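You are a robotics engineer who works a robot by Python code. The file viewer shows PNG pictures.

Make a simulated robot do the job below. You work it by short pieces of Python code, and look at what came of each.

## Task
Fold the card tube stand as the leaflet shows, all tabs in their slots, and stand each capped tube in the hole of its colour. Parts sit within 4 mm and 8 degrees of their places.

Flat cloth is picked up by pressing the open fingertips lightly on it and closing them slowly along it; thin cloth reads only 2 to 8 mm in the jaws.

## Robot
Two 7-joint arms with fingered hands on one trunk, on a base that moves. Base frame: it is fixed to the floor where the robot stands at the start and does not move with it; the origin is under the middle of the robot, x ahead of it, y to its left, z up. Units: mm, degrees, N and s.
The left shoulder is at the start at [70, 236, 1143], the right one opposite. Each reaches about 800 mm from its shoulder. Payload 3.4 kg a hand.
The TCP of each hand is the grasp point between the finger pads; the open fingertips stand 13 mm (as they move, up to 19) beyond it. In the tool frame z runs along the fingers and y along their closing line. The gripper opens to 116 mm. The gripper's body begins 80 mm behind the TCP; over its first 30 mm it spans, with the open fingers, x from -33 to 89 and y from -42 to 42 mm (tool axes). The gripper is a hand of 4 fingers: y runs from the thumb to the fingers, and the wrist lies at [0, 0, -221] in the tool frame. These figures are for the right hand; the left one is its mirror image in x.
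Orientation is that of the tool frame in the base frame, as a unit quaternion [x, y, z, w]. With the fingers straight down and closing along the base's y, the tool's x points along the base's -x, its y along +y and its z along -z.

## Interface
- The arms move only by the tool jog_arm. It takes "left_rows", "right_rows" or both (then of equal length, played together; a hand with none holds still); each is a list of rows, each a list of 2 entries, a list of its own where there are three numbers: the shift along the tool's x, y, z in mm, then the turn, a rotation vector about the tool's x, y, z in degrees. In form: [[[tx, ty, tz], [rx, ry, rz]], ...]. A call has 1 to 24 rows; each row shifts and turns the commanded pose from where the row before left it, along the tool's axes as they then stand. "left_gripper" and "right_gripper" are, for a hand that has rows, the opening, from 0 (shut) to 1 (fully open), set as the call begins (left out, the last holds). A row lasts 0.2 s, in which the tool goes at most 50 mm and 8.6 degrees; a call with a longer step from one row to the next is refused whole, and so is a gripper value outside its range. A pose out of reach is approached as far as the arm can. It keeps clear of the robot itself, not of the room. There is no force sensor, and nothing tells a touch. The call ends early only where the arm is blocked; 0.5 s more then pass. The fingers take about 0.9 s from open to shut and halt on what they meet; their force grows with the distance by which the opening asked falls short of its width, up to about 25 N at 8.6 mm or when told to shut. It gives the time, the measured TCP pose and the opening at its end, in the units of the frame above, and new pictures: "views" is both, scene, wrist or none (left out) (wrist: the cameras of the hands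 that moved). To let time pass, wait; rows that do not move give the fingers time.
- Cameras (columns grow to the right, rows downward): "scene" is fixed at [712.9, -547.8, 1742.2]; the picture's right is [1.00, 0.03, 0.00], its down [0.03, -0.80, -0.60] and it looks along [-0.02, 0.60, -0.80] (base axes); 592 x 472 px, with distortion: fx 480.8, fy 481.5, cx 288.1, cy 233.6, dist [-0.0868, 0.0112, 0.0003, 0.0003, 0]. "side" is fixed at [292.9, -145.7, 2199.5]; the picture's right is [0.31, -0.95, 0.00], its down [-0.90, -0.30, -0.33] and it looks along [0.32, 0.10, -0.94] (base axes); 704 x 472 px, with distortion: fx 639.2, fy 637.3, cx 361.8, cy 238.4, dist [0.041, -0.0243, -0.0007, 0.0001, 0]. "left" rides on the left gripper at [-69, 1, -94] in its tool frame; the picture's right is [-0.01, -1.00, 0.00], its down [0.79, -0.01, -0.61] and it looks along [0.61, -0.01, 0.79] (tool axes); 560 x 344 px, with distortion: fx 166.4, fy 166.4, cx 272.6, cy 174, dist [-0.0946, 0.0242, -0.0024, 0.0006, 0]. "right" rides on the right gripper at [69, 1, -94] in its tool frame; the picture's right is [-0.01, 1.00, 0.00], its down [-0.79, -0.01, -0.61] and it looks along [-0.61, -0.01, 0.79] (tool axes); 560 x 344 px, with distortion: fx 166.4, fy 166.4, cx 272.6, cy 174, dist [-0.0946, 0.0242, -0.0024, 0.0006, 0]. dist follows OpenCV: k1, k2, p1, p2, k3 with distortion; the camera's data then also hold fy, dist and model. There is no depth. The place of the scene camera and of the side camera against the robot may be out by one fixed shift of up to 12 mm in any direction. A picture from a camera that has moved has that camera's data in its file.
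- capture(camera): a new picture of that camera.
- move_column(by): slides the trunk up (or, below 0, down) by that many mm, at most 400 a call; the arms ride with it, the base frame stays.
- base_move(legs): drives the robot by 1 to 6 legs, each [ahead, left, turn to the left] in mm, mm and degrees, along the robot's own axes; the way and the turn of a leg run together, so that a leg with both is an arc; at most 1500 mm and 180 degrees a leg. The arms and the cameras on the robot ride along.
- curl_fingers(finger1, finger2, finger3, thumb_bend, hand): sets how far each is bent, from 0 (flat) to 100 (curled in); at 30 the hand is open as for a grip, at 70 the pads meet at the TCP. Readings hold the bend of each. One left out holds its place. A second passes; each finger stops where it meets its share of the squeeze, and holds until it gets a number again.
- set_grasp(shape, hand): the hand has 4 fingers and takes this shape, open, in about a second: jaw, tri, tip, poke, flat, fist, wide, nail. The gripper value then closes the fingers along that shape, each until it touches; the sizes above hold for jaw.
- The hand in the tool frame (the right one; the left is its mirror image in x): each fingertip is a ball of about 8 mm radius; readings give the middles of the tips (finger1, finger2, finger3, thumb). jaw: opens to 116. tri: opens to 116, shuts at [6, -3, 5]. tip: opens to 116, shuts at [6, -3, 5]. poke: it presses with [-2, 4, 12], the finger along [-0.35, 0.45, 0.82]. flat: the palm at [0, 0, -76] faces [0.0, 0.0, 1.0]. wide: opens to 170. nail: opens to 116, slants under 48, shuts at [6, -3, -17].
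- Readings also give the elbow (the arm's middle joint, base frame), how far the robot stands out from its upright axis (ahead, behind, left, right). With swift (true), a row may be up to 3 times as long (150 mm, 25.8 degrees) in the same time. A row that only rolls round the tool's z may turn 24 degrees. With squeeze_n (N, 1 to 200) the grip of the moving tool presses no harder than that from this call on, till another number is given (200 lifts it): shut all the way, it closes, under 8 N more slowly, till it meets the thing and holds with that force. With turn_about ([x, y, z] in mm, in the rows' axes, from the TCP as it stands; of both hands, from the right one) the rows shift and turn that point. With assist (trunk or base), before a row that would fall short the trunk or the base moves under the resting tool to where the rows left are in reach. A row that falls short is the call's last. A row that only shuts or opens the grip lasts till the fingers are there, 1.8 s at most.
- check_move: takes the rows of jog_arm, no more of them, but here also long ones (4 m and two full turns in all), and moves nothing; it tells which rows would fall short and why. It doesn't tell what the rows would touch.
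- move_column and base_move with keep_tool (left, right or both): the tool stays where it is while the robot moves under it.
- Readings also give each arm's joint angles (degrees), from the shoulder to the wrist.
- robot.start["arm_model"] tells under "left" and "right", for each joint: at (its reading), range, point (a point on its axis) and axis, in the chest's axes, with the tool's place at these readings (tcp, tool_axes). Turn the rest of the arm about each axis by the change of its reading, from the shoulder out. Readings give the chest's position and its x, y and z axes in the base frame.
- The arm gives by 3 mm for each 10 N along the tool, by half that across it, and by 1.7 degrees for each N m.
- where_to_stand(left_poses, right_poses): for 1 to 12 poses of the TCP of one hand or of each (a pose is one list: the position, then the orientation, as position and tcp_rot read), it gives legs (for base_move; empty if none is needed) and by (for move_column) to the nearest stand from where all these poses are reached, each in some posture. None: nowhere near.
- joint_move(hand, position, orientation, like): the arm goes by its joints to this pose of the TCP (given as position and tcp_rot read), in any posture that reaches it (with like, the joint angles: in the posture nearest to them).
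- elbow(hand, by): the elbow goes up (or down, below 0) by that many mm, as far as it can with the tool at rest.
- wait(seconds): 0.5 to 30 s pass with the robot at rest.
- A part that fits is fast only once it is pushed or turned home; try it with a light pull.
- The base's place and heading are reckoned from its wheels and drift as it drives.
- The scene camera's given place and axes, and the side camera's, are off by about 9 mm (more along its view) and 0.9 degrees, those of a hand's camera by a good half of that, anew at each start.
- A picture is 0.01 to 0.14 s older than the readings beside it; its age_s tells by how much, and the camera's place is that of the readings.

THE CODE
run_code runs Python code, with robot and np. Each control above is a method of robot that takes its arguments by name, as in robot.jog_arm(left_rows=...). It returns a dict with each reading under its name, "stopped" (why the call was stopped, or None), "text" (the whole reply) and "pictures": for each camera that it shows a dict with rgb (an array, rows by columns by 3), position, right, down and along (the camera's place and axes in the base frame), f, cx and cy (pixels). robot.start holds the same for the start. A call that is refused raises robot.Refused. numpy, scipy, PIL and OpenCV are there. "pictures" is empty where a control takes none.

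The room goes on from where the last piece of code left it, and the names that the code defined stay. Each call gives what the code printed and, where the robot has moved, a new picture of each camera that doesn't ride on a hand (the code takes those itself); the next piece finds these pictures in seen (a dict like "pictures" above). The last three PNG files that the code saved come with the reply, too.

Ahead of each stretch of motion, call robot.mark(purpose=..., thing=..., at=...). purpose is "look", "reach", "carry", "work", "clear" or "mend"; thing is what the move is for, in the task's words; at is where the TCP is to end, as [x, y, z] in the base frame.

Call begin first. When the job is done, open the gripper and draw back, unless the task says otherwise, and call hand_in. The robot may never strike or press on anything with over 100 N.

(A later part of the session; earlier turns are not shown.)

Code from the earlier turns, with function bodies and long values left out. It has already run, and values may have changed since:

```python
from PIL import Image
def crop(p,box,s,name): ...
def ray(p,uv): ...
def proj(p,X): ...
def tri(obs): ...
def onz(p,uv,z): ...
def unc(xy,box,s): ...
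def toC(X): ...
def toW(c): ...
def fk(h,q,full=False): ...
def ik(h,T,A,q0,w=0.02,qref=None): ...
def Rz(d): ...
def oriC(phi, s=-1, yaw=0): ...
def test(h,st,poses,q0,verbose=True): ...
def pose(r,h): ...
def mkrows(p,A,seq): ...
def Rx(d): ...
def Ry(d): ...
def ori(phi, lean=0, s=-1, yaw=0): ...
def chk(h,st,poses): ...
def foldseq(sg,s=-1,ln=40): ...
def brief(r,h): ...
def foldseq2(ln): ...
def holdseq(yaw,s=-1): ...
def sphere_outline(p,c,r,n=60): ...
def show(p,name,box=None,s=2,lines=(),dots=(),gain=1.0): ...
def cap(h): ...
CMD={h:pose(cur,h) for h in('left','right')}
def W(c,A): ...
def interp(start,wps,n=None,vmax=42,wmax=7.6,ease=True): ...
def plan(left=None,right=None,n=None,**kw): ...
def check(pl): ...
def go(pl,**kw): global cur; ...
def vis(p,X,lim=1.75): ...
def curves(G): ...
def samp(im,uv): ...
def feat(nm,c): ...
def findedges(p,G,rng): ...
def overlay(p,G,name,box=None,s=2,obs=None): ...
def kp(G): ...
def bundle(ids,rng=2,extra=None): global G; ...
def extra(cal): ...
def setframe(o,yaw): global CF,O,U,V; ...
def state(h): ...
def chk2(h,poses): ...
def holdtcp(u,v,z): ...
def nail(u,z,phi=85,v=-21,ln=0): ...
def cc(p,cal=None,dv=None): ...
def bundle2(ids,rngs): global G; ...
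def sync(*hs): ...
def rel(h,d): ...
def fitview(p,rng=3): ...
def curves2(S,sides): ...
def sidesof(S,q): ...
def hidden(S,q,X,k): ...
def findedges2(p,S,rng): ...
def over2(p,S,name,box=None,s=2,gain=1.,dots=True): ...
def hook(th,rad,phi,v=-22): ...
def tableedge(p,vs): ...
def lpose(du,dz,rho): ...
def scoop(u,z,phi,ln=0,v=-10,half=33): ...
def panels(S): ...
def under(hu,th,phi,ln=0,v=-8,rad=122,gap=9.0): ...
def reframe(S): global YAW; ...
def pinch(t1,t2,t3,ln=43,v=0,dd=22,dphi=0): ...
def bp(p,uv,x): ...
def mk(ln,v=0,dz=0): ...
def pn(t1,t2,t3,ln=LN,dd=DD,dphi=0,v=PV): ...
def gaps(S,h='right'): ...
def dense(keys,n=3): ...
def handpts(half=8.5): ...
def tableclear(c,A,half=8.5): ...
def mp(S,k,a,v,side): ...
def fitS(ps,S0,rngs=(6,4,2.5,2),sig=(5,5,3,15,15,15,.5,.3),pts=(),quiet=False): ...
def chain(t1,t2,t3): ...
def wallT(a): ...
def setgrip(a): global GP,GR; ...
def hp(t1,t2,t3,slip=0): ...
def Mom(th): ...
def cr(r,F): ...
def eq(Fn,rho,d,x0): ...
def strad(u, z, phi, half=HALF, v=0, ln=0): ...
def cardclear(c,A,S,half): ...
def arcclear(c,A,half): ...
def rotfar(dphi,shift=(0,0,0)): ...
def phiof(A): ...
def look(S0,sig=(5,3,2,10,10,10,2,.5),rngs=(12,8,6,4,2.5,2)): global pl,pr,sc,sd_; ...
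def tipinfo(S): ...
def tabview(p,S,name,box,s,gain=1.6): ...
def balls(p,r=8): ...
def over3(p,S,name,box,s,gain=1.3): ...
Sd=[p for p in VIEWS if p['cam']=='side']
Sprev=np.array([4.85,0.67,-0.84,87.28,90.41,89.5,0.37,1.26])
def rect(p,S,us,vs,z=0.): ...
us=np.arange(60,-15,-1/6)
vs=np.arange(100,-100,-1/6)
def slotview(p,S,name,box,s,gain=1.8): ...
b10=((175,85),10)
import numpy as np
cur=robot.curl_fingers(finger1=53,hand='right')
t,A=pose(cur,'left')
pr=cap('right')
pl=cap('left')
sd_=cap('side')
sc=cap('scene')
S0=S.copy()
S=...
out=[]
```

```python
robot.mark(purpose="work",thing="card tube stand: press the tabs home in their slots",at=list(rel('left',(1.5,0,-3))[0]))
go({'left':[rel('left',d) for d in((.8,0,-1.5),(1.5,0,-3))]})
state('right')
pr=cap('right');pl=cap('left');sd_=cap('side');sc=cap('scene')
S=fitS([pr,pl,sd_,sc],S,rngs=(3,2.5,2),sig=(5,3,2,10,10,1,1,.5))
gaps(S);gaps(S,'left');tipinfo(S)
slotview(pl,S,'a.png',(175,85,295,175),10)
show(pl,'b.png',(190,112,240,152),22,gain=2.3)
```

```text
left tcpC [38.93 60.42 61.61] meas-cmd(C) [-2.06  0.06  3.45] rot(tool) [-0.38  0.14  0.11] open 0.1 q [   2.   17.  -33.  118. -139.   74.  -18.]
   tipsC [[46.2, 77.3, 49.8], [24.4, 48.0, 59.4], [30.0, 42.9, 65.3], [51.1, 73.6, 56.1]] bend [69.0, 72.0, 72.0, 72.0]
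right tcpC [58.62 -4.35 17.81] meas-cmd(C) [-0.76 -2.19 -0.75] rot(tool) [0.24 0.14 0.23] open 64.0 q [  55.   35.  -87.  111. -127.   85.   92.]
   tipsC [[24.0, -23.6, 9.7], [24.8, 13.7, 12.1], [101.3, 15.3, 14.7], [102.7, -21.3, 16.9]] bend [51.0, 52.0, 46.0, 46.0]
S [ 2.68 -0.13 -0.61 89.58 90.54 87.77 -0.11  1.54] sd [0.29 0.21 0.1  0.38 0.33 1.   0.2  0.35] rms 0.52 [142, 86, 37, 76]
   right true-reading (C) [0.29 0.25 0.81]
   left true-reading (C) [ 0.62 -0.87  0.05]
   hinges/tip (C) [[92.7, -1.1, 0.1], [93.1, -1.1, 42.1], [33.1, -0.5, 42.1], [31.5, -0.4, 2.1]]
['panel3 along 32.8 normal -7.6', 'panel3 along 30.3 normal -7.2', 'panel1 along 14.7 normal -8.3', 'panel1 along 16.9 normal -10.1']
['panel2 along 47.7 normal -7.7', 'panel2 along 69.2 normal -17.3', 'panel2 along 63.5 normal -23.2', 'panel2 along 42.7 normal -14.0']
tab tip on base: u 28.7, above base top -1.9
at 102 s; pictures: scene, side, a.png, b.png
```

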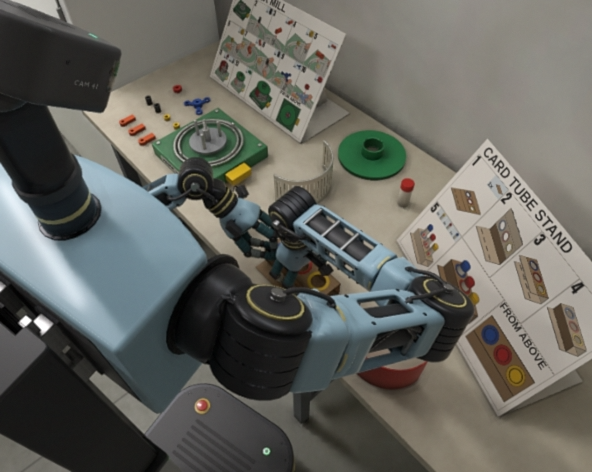

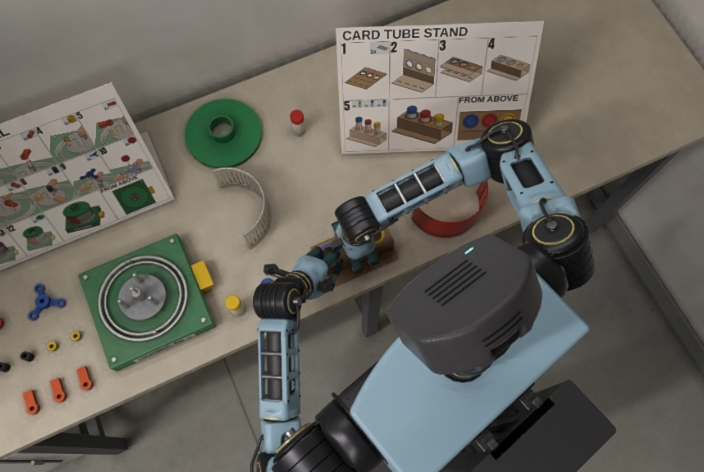

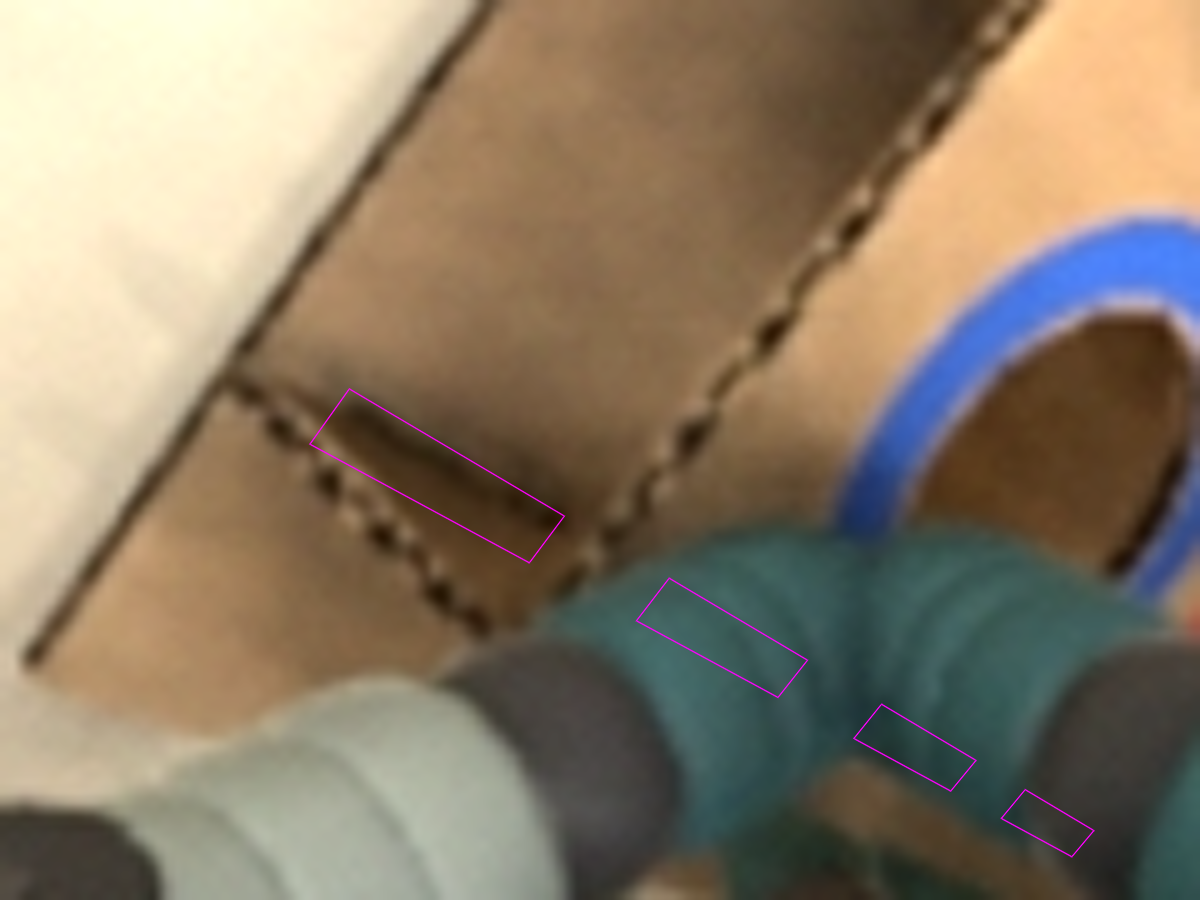

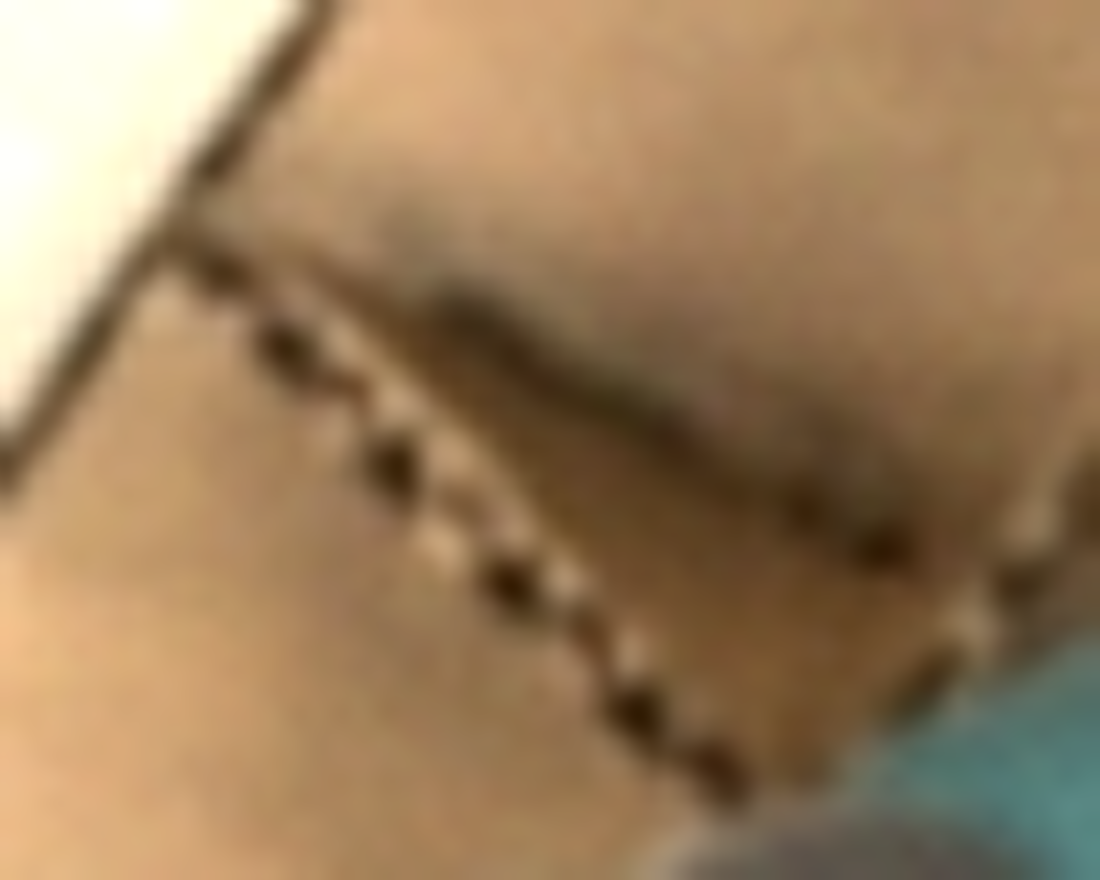

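```python
robot.mark(purpose="work",thing="card tube stand: press home, then ease off to try the hold",at=list(rel('left',(1,0,16))[0]))
Ls_=[rel('left',d) for d in((.5,0,-1),(1,0,-2),(1,0,-2),(0,0,4),(0,0,11),(0,0,16))]
go({'left':Ls_,'right':[CMD['right']]*6},right_gripper=0.72)
pr=cap('right');pl=cap('left');sd_=cap('side');sc=cap('scene')
S=fitS([pr,pl,sd_,sc],S,rngs=(5,3,2.5,2),sig=(5,3,2,10,10,3,1,.5))
gaps(S);gaps(S,'left');tipinfo(S)
slotview(pl,S,'a.png',(175,85,295,175),10)
over3(pl,S,'b.png',(160,20,340,210),6)
```

```text
left tcpC [39.39 60.95 74.21] meas-cmd(C) [-1.6   0.59  0.05] rot(tool) [-0.38  0.29  0.06] open 0.1 q [   2.   17.  -32.  119. -139.   76.  -17.]
   tipsC [[47.2, 77.3, 61.6], [24.8, 48.5, 72.0], [30.4, 43.5, 78.0], [51.6, 74.2, 68.6]] bend [69.0, 72.0, 72.0, 72.0]
right tcpC [58.93 -4.75 16.51] meas-cmd(C) [-0.44 -2.6  -2.05] rot(tool) [0.13 0.18 0.08] open 82.0 q [  56.   35.  -87.  111. -127.   85.   92.]
   tipsC [[10.5, -25.0, 8.0], [8.5, 12.7, 9.3], [107.9, 14.9, 15.8], [109.4, -21.9, 16.5]] bend [42.0, 41.0, 42.0, 42.0]
S [ 3.36  0.19 -1.01 89.65 90.39 83.24 -0.09  1.68] sd [0.28 0.21 0.1  0.38 0.34 0.66 0.21 0.35] rms 0.52 [143, 94, 38, 78]
   right true-reading (C) [-0.09  0.74  1.49]
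   left true-reading (C) [-0.05  1.28 -0.64]
   hinges/tip (C) [[93.3, -1.4, 0.3], [93.7, -1.4, 42.3], [33.7, -0.3, 42.3], [28.9, -0.3, 2.6]]
['panel0 along 7.6 normal 7.5', 'panel0 along 4.9 normal 8.9', 'panel1 along 15.6 normal -14.2', 'panel1 along 16.3 normal -16.3']
['panel2 along 47.9 normal -19.3', 'panel3 along -28.3 normal -13.2', 'panel3 along -34.9 normal -8.2', 'panel2 along 43.4 normal -26.3']
tab tip on base: u 25.3, above base top -1.5
at 103 s; pictures: scene, side, a.png, b.png
```

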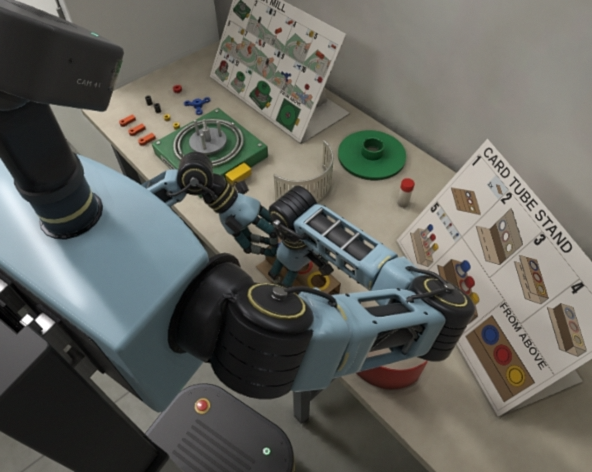

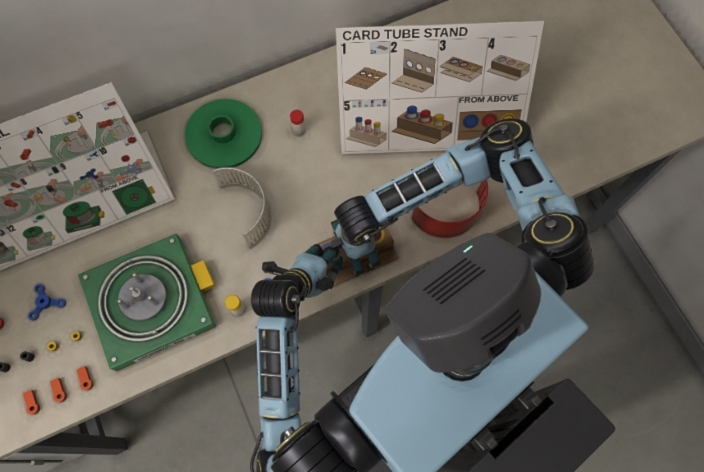

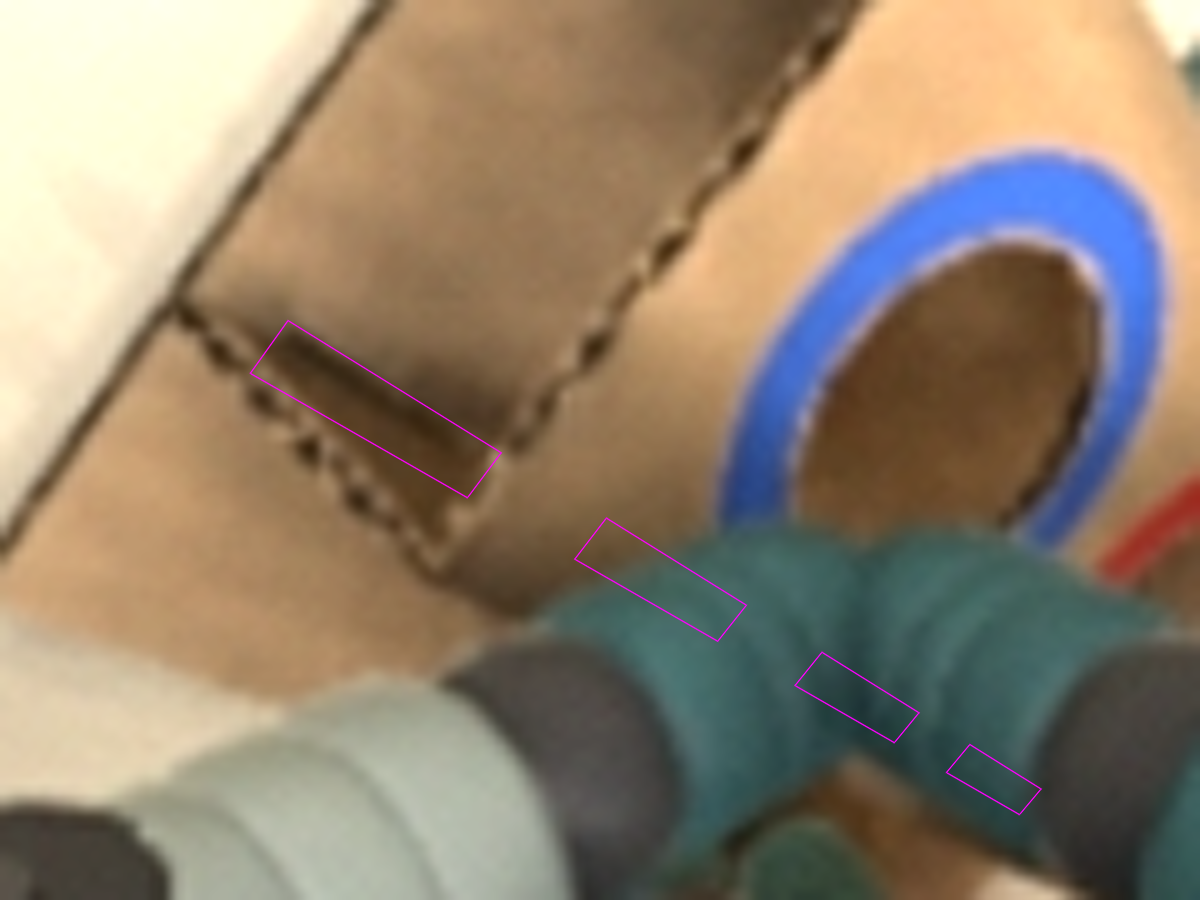

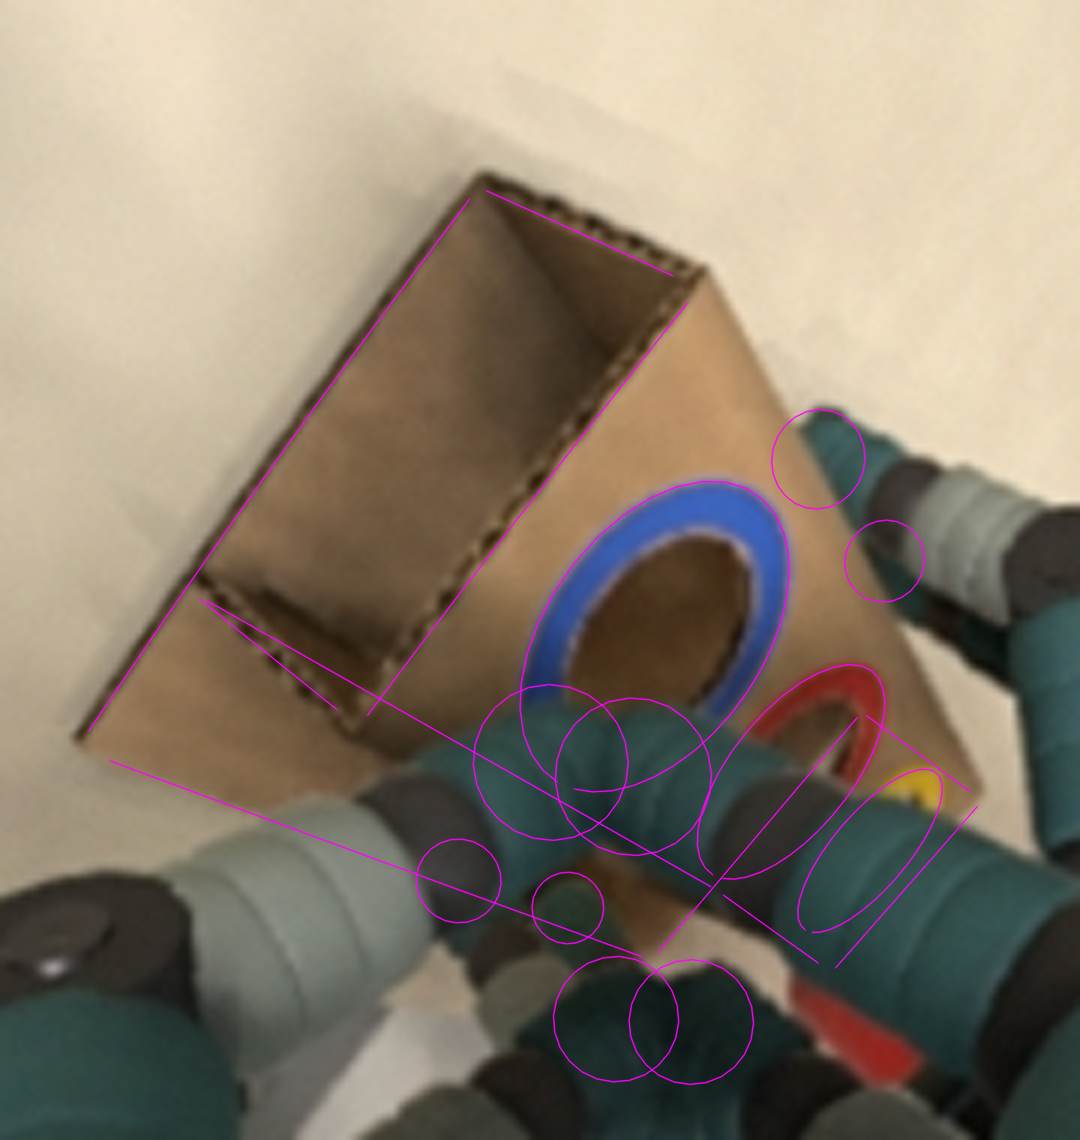

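```python
robot.mark(purpose="work",thing="card tube stand: try the tabs with a light pull",at=list(rel('right',(4,0,8))[0]))
go({'right':[rel('right',d) for d in((2,0,3),(4,0,4),(4,0,4),(4,0,4),(4,0,4))]},right_gripper=0.0,squeeze_n=4)
pr=cap('right');pl=cap('left')
S1=fitS([pr,pl],S,rngs=(5,3,2.5,2),sig=(5,3,2,10,10,3,1,.5))
gaps(S1)
slotview(pl,S1,'a.png',(175,85,295,175),10)
```

```text
right tcpC [63.88 -3.6  21.61] meas-cmd(C) [ 0.51 -1.45 -0.95] rot(tool) [0.13 0.18 0.08] open 59.3 q [  56.   35.  -87.  111. -126.   85.   91.]
   tipsC [[24.4, -24.6, 14.5], [26.4, 14.6, 13.8], [102.1, 16.6, 18.9], [101.5, -20.6, 19.1]] bend [49.0, 50.0, 49.0, 50.0]
S [ 3.67 -1.3  -0.56 89.75 90.4  82.41 -0.18  1.66] sd [0.57 0.52 0.11 0.45 0.38 0.77 0.23 0.4 ] rms 0.47 [137, 88]
   right true-reading (C) [-0.66 -0.46  0.75]
   left true-reading (C) [ 0.65  0.54 -0.7 ]
   hinges/tip (C) [[93.7, -2.2, 0.1], [94.0, -2.2, 42.1], [34.0, -1.6, 42.2], [28.7, -1.5, 2.5]]
['panel3 along 28.7 normal -5.6', 'panel3 along 29.1 normal -4.0', 'panel1 along 18.8 normal -8.1', 'panel1 along 19.0 normal -7.9']
at 105 s; pictures: scene, side, a.png
```

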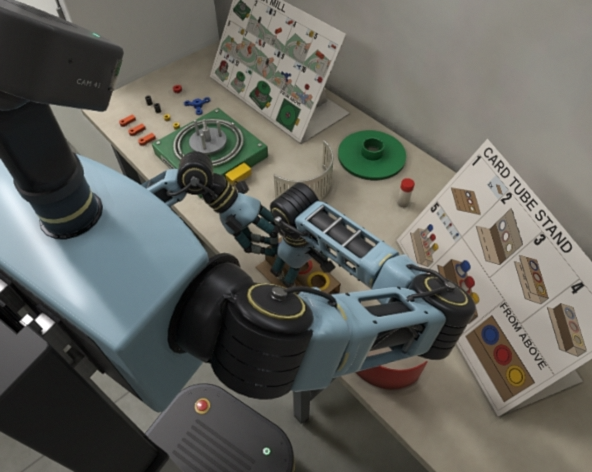

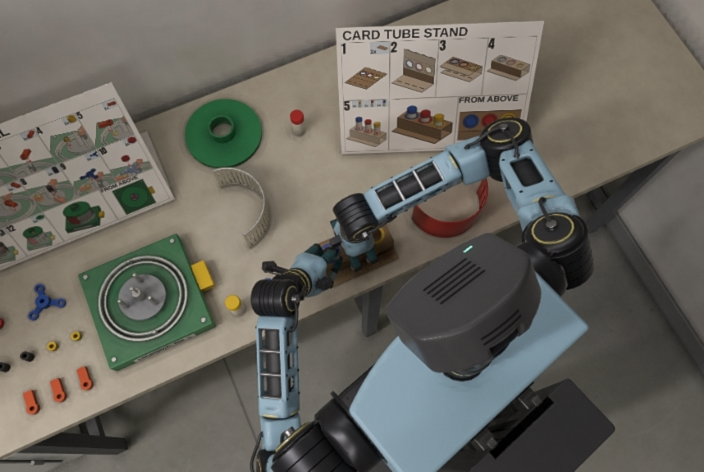

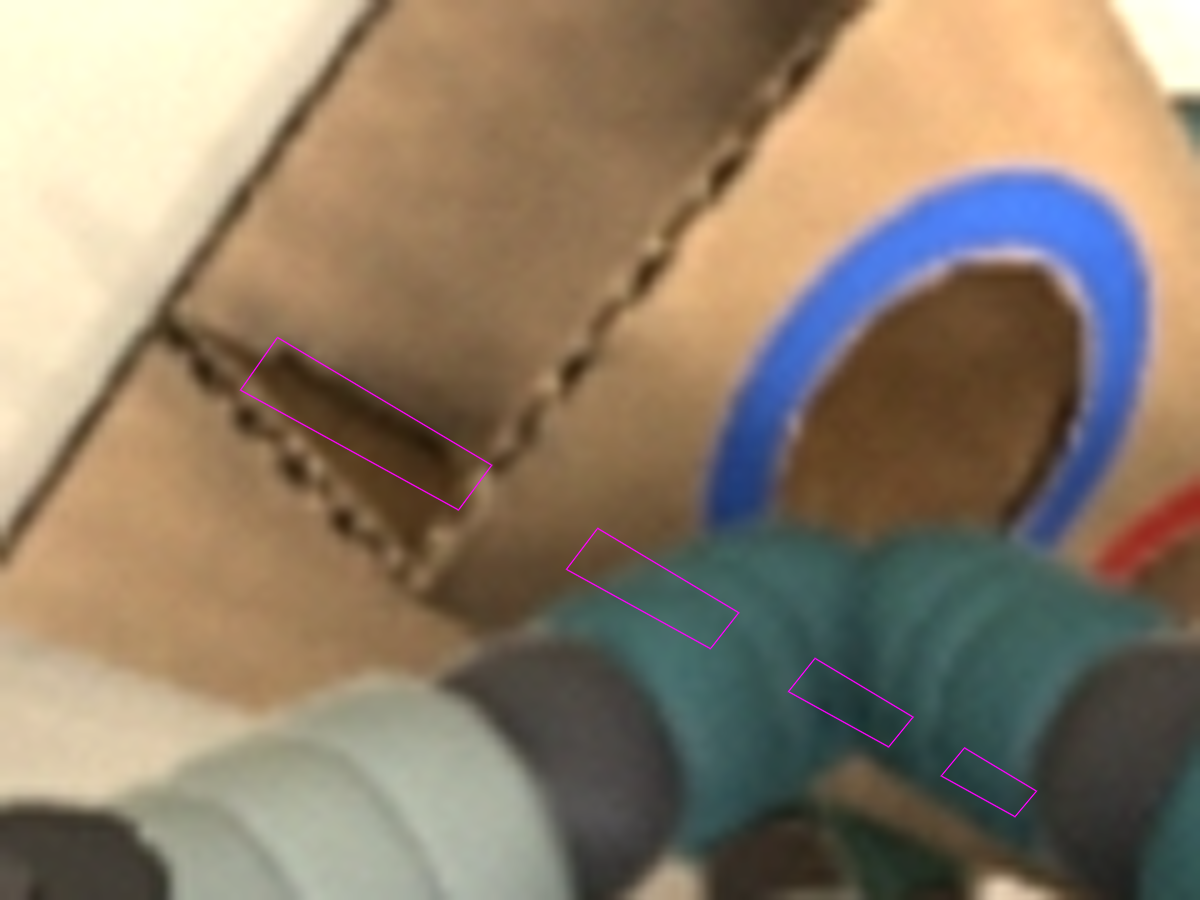

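```python
go({'right':[rel('right',d) for d in((0,0,2),(0,0,4.5))]})
pr=cap('right');pl=cap('left')
S2=fitS([pr,pl],S1+np.r_[0,0,0,0,0,5,0,3.5],rngs=(5,3,2.5,2),sig=(5,3,2,10,10,1,2,3))
gaps(S2)
slotview(pl,S2,'a.png',(175,85,295,175),10)
```

```text
right tcpC [63.28 -2.16 26.01] meas-cmd(C) [-0.1  -0.01 -1.05] rot(tool) [0.13 0.18 0.08] open 59.3 q [  56.   35.  -86.  111. -126.   86.   91.]
   tipsC [[23.8, -23.1, 18.9], [25.8, 16.0, 18.2], [101.5, 18.0, 23.3], [100.9, -19.1, 23.5]] bend [49.0, 49.0, 49.0, 50.0]
S [ 2.9  -0.52 -0.79 89.83 90.27 87.41  0.02  4.93] sd [0.58 0.52 0.11 0.53 0.41 1.   0.27 0.68] rms 0.44 [139, 81]
   right true-reading (C) [-0.14 -0.77  1.07]
   left true-reading (C) [ 0.15  0.73 -1.05]
   hinges/tip (C) [[92.9, -1.8, 3.7], [93.0, -1.8, 45.7], [33.0, -0.9, 45.6], [31.3, -0.9, 5.6]]
['panel3 along 27.0 normal -7.7', 'panel3 along 27.6 normal -6.3', 'panel1 along 19.6 normal -8.2', 'panel1 along 19.8 normal -8.2']
at 105 s; pictures: scene, side, a.png
```

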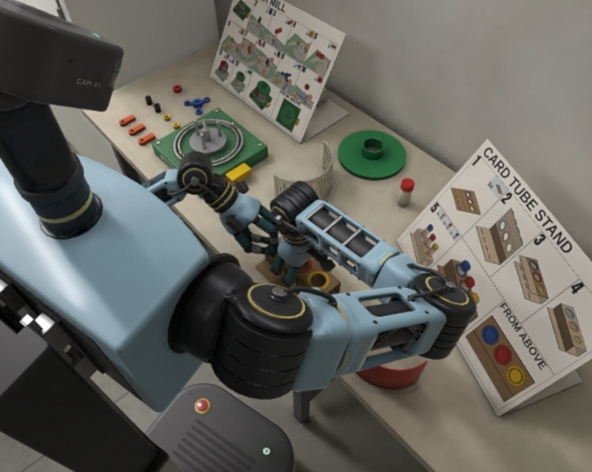

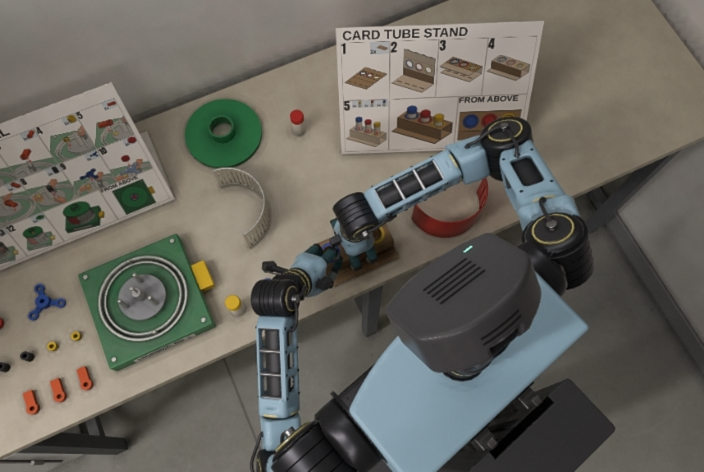

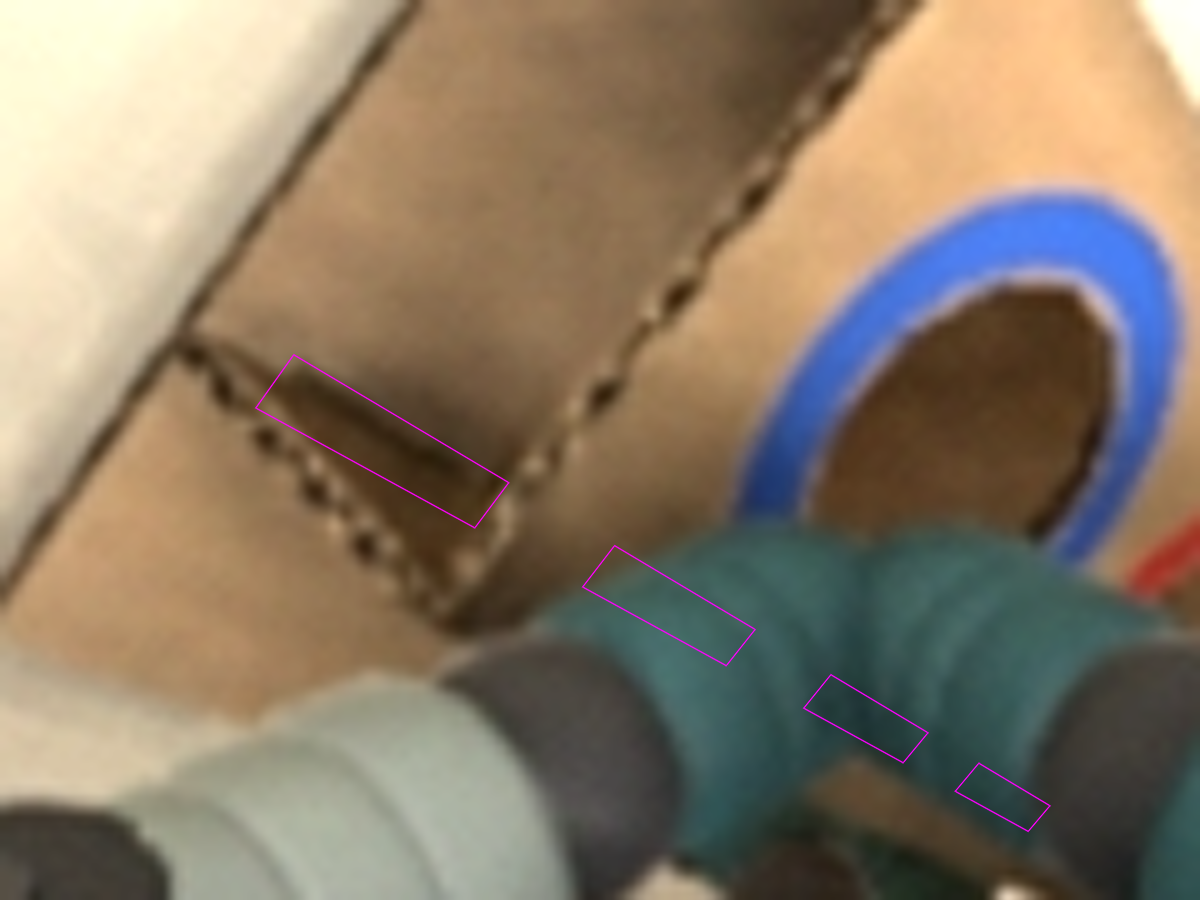

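```python
def shortq(h,poses):
    r=robot.check_move(**{h+'_rows':mkrows(*CMD[h],[W(*p) for p in poses])});return brief(r,h)
for ph,le in((90,0),(98,0),(98,8)):
  for yw in (-40,-20,0):
    A=ori(ph,le,-1,yw)
    print('L',ph,le,yw,shortq('left',[((45,130,140),A),((47,200,120),A),((47,200,66),A),((47,200,130),A),((63,51,130),A),((63,51,68),A),((63,51,120),A),((46,278,120),A),((46,278,66),A),((46,278,158),A),((62,-53,158),A),((62,-53,68),A)]))
# right hand: closing axis horizontal, leaning about it
for yw in (-90,-70,-50):
  for le in (0,15,22,30):
    A=ori(90,-le,-1,yw)
    print('R',yw,le,np.round(A[:,2],2),np.round(A[:,0],2),shortq('right',[((63,-3,100),ori(94)),((220,-20,130),A),((360,-22,125),A),((379,-17,66),A),((370,-20,130),A),((63,-1,125),A),((63,-1,68),A)]))
```

```text
L 90 0 -40 5, 6, 7, 11, 12:the arm would me
L 90 0 -20 5, 6, 7, 11, 12:the arm would me
L 90 0 0 5, 6, 7, 11, 12:the arm would me
L 98 0 -40 5, 6, 7, 11, 12:the arm would me
L 98 0 -20 5, 6, 7, 11, 12:the arm would me
L 98 0 0 5, 6, 7, 11, 12:the arm would me
L 98 8 -40 5, 6, 7, 11, 12:the arm would me
L 98 8 -20 5, 6, 7, 11, 12:the arm would me
L 98 8 0 5, 6, 7, 11, 12:the arm would me
R -90 0 [-0.  0. -1.] [-1. -0.  0.] 3, 4, 5:the arm is stret
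R -90 15 [ 0.26  0.   -0.97] [-0.97 -0.   -0.26] ok
R -90 22 [ 0.37  0.   -0.93] [-0.93 -0.   -0.37] ok
R -90 30 [ 0.5   0.   -0.87] [-0.87 -0.   -0.5 ] 6, 7:joint 5, 7 at it
R -70 0 [-0.  0. -1.] [-0.94 -0.34  0.  ] 3, 4, 5:the arm is stret
R -70 15 [ 0.24  0.09 -0.97] [-0.91 -0.33 -0.26] ok
R -70 22 [ 0.35  0.13 -0.93] [-0.87 -0.32 -0.37] ok
R -70 30 [ 0.47  0.17 -0.87] [-0.81 -0.3  -0.5 ] ok
R -50 0 [-0.  0. -1.] [-0.77 -0.64  0.  ] 3, 4, 5:the arm is stret
R -50 15 [ 0.2   0.17 -0.97] [-0.74 -0.62 -0.26] ok
R -50 22 [ 0.29  0.24 -0.93] [-0.71 -0.6  -0.37] ok
R -50 30 [ 0.38  0.32 -0.87] [-0.66 -0.56 -0.5 ] ok
at 105 s; pictures: scene, side
```

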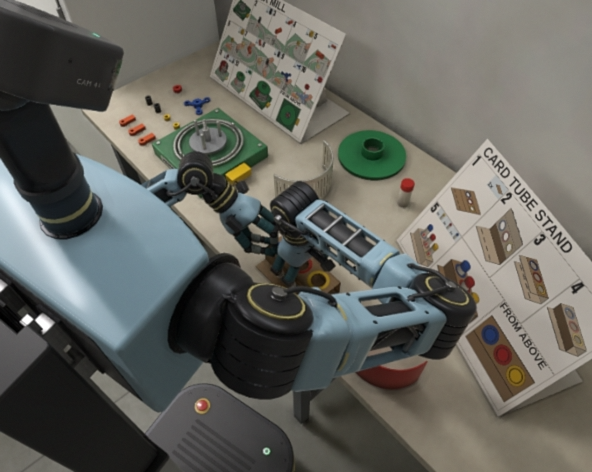

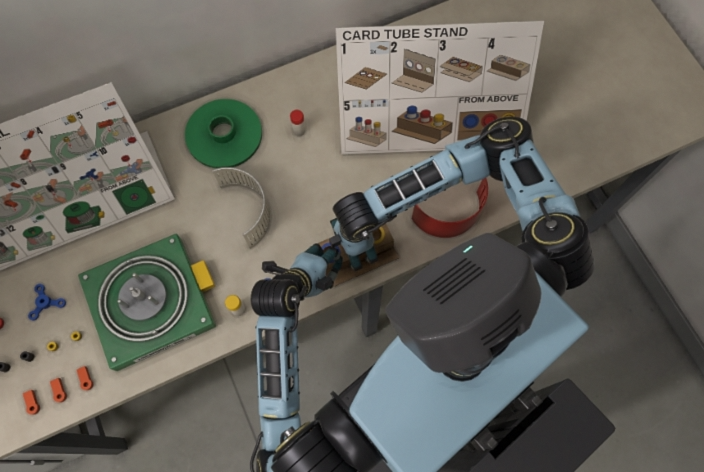

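```python
AR=ori(90,-15,-1,-65);AL=ori(90,0,-1,-20)
print(shortq('right',[((63,-3,80),ori(94)),((220,-20,130),AR),((370,-22,122),AR),((386,-17,66),AR),((380,-18,100),AR)]))
robot.mark(purpose="carry",thing="card tube stand, back down on the table",at=list(rel('right',(0,0,-4.8))[0]))
go({'right':[rel('right',d) for d in((0,0,-2.8),(0,0,-4.8))]})
robot.mark(purpose="reach",thing="red tube (right hand) and blue tube (left hand)",at=list(toW((368,-22,124))))
c0=toC(CMD['right'][0])
R_=[CMD['right']]*2+interp(CMD['right'],[rel('right',(0,0,58)),W((150,-10,122),ori(92,-4,-1,-25)),W((368,-22,124),AR)],vmax=44)
L_=interp(CMD['left'],[rel('left',(-3,12,38)),W((44,190,128),AL)],n=len(R_))
print(len(R_),len(L_))
ok=go({'right':R_,'left':L_},right_gripper=0.85,squeeze_n=8)
pr=cap('right');pl=cap('left');sd_=cap('side');sc=cap('scene')
show(pr,'a.png',None,2);show(pl,'b.png',None,2)
```

```text
ok
right tcpC [65.26 -4.   22.31] meas-cmd(C) [ 1.88 -1.84  0.05] rot(tool) [0.13 0.18 0.08] open 59.3 q [  56.   35.  -87.  111. -126.   85.   91.]
   tipsC [[25.8, -25.0, 15.2], [27.7, 14.2, 14.5], [103.4, 16.2, 19.6], [102.9, -21.0, 19.8]] bend [49.0, 49.0, 49.0, 50.0]
14 14
right tcpC [368.69 -22.65 124.91] meas-cmd(C) [ 0.69 -0.65  0.91] rot(tool) [ 0.05  0.28 -0.21] open 100.4 q [  72.   20.  -66.   49. -118.   77.  106.]
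   tipsC [[328.5, 22.0, 115.0], [362.2, 38.0, 124.6], [410.9, -66.3, 124.9], [377.9, -82.9, 115.7]] bend [36.0, 36.0, 36.0, 35.0]
left tcpC [ 45.05 190.34 130.31] meas-cmd(C) [1.05 0.34 2.31] rot(tool) [-0.19  0.13 -0.01] open 0.1 q [  47.   30.  -56.  112. -122.  110.   29.]
   tipsC [[39.2, 213.1, 127.2], [32.9, 174.2, 125.4], [43.1, 170.9, 125.8], [50.0, 208.7, 128.9]] bend [67.0, 71.0, 71.0, 70.0]
at 110 s; pictures: scene, side, a.png, b.png
```

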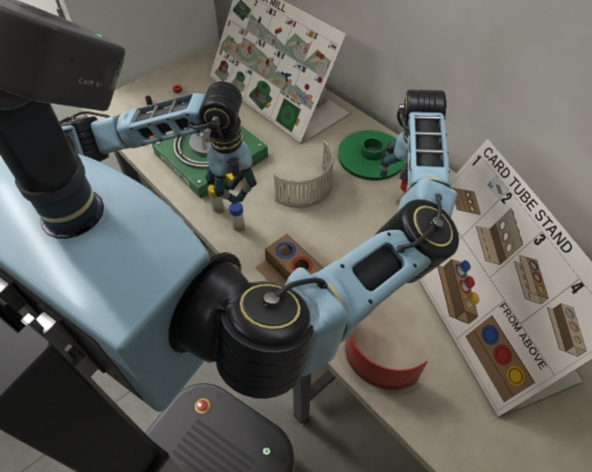

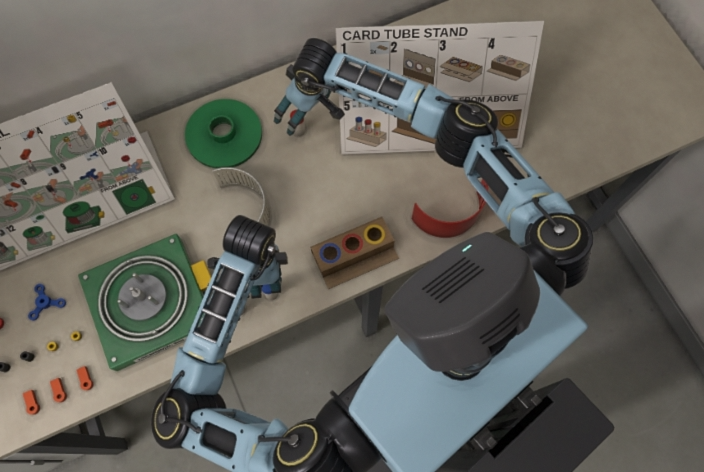

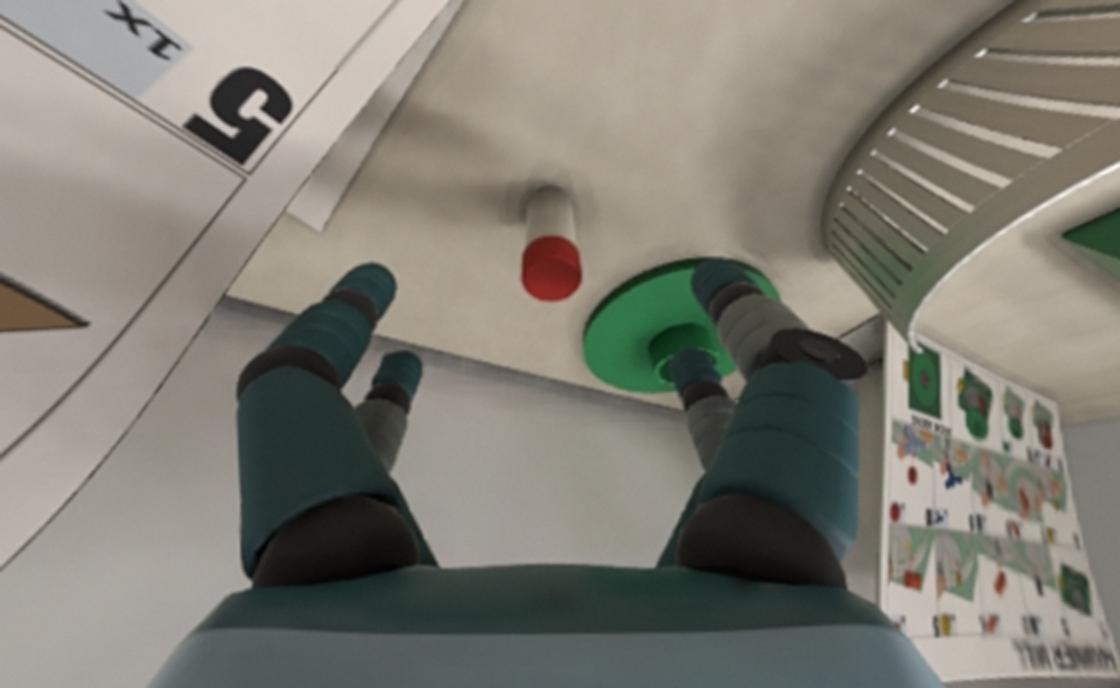

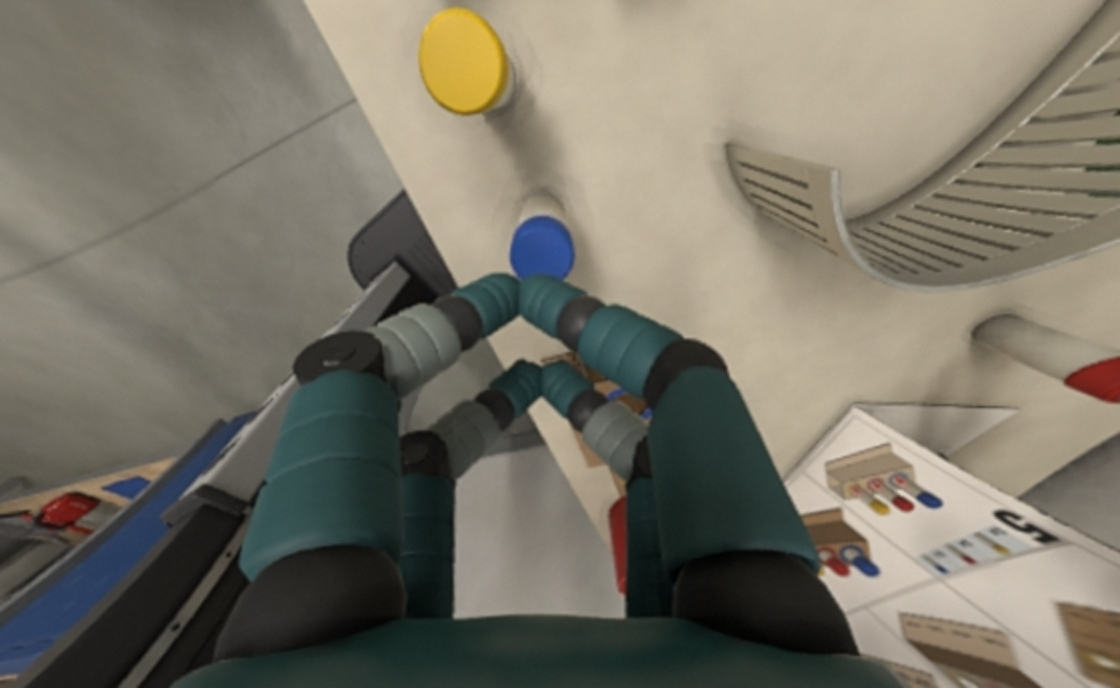

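```python
cur=robot.set_grasp(shape='tri',hand='left')
cur=robot.set_grasp(shape='tri',hand='right')
print(cur['left_fingertips'],cur['right_fingertips'],cur['left_opening'],cur['right_opening'])
state('left');state('right')
pr0,pl0=pr,pl
pr=cap('right');pl=cap('left');sd_=cap('side');sc=cap('scene')
Image.fromarray(np.vstack([show(pr,None,None,2),show(pl,None,None,2)])).save('a.png')
Image.fromarray(np.hstack([show(pr,None,(245,80,305,160),10,gain=1.4),show(pl,None,(200,0,300,160),5,gain=1.2)])).save('b.png')
S=fitS([pl,sd_,sc],[3.5,-1,-.7,89.8,90.3,88,0,1.4],rngs=(5,3,2.5,2),sig=(3,3,2,.3,.3,.3,.2,.3))
```

```text
[[-18.8, 66.4, 4.6], [18.3, 66.2, 5.4], [18.9, -66.2, 4.3], [-18.5, -65.9, 4.9]] [[19.3, 66.6, 4.6], [-18.7, 65.9, 4.3], [-19.2, -65.4, 5.4], [17.6, -65.6, 4.6]] 115.7 115.8
left tcpC [ 45.23 190.71 129.91] meas-cmd(C) [1.23 0.71 1.91] rot(tool) [-0.19  0.13 -0.01] open 115.7 q [  47.   30.  -56.  111. -122.  110.   29.]
   tipsC [[-10.8, 231.1, 125.5], [-23.3, 196.1, 124.8], [101.0, 150.3, 125.4], [113.5, 185.6, 124.7]] bend [30.0, 30.0, 30.0, 30.0]
right tcpC [368.88 -22.28 124.81] meas-cmd(C) [ 0.88 -0.28  0.81] rot(tool) [ 0.11  0.18 -0.22] open 115.8 q [  72.   20.  -66.   50. -119.   77.  106.]
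   tipsC [[324.7, 30.5, 115.2], [358.2, 45.5, 125.2], [414.8, -73.0, 124.7], [382.5, -88.4, 116.1]] bend [30.0, 30.0, 30.0, 28.0]
S [ 3.55 -0.78 -0.65 89.94 90.49 88.01  0.03  1.42] sd [0.19 0.18 0.13 0.2  0.26 0.3  0.16 0.25] rms 0.57 [164, 182, 98]
   left true-reading (C) [-0.41  0.34 -0.3 ]
   hinges/tip (C) [[93.5, -1.8, 0.2], [93.6, -1.8, 42.2], [33.6, -1.1, 41.7], [32.5, -1.1, 1.8]]
at 111 s; pictures: scene, side, a.png, b.png
```

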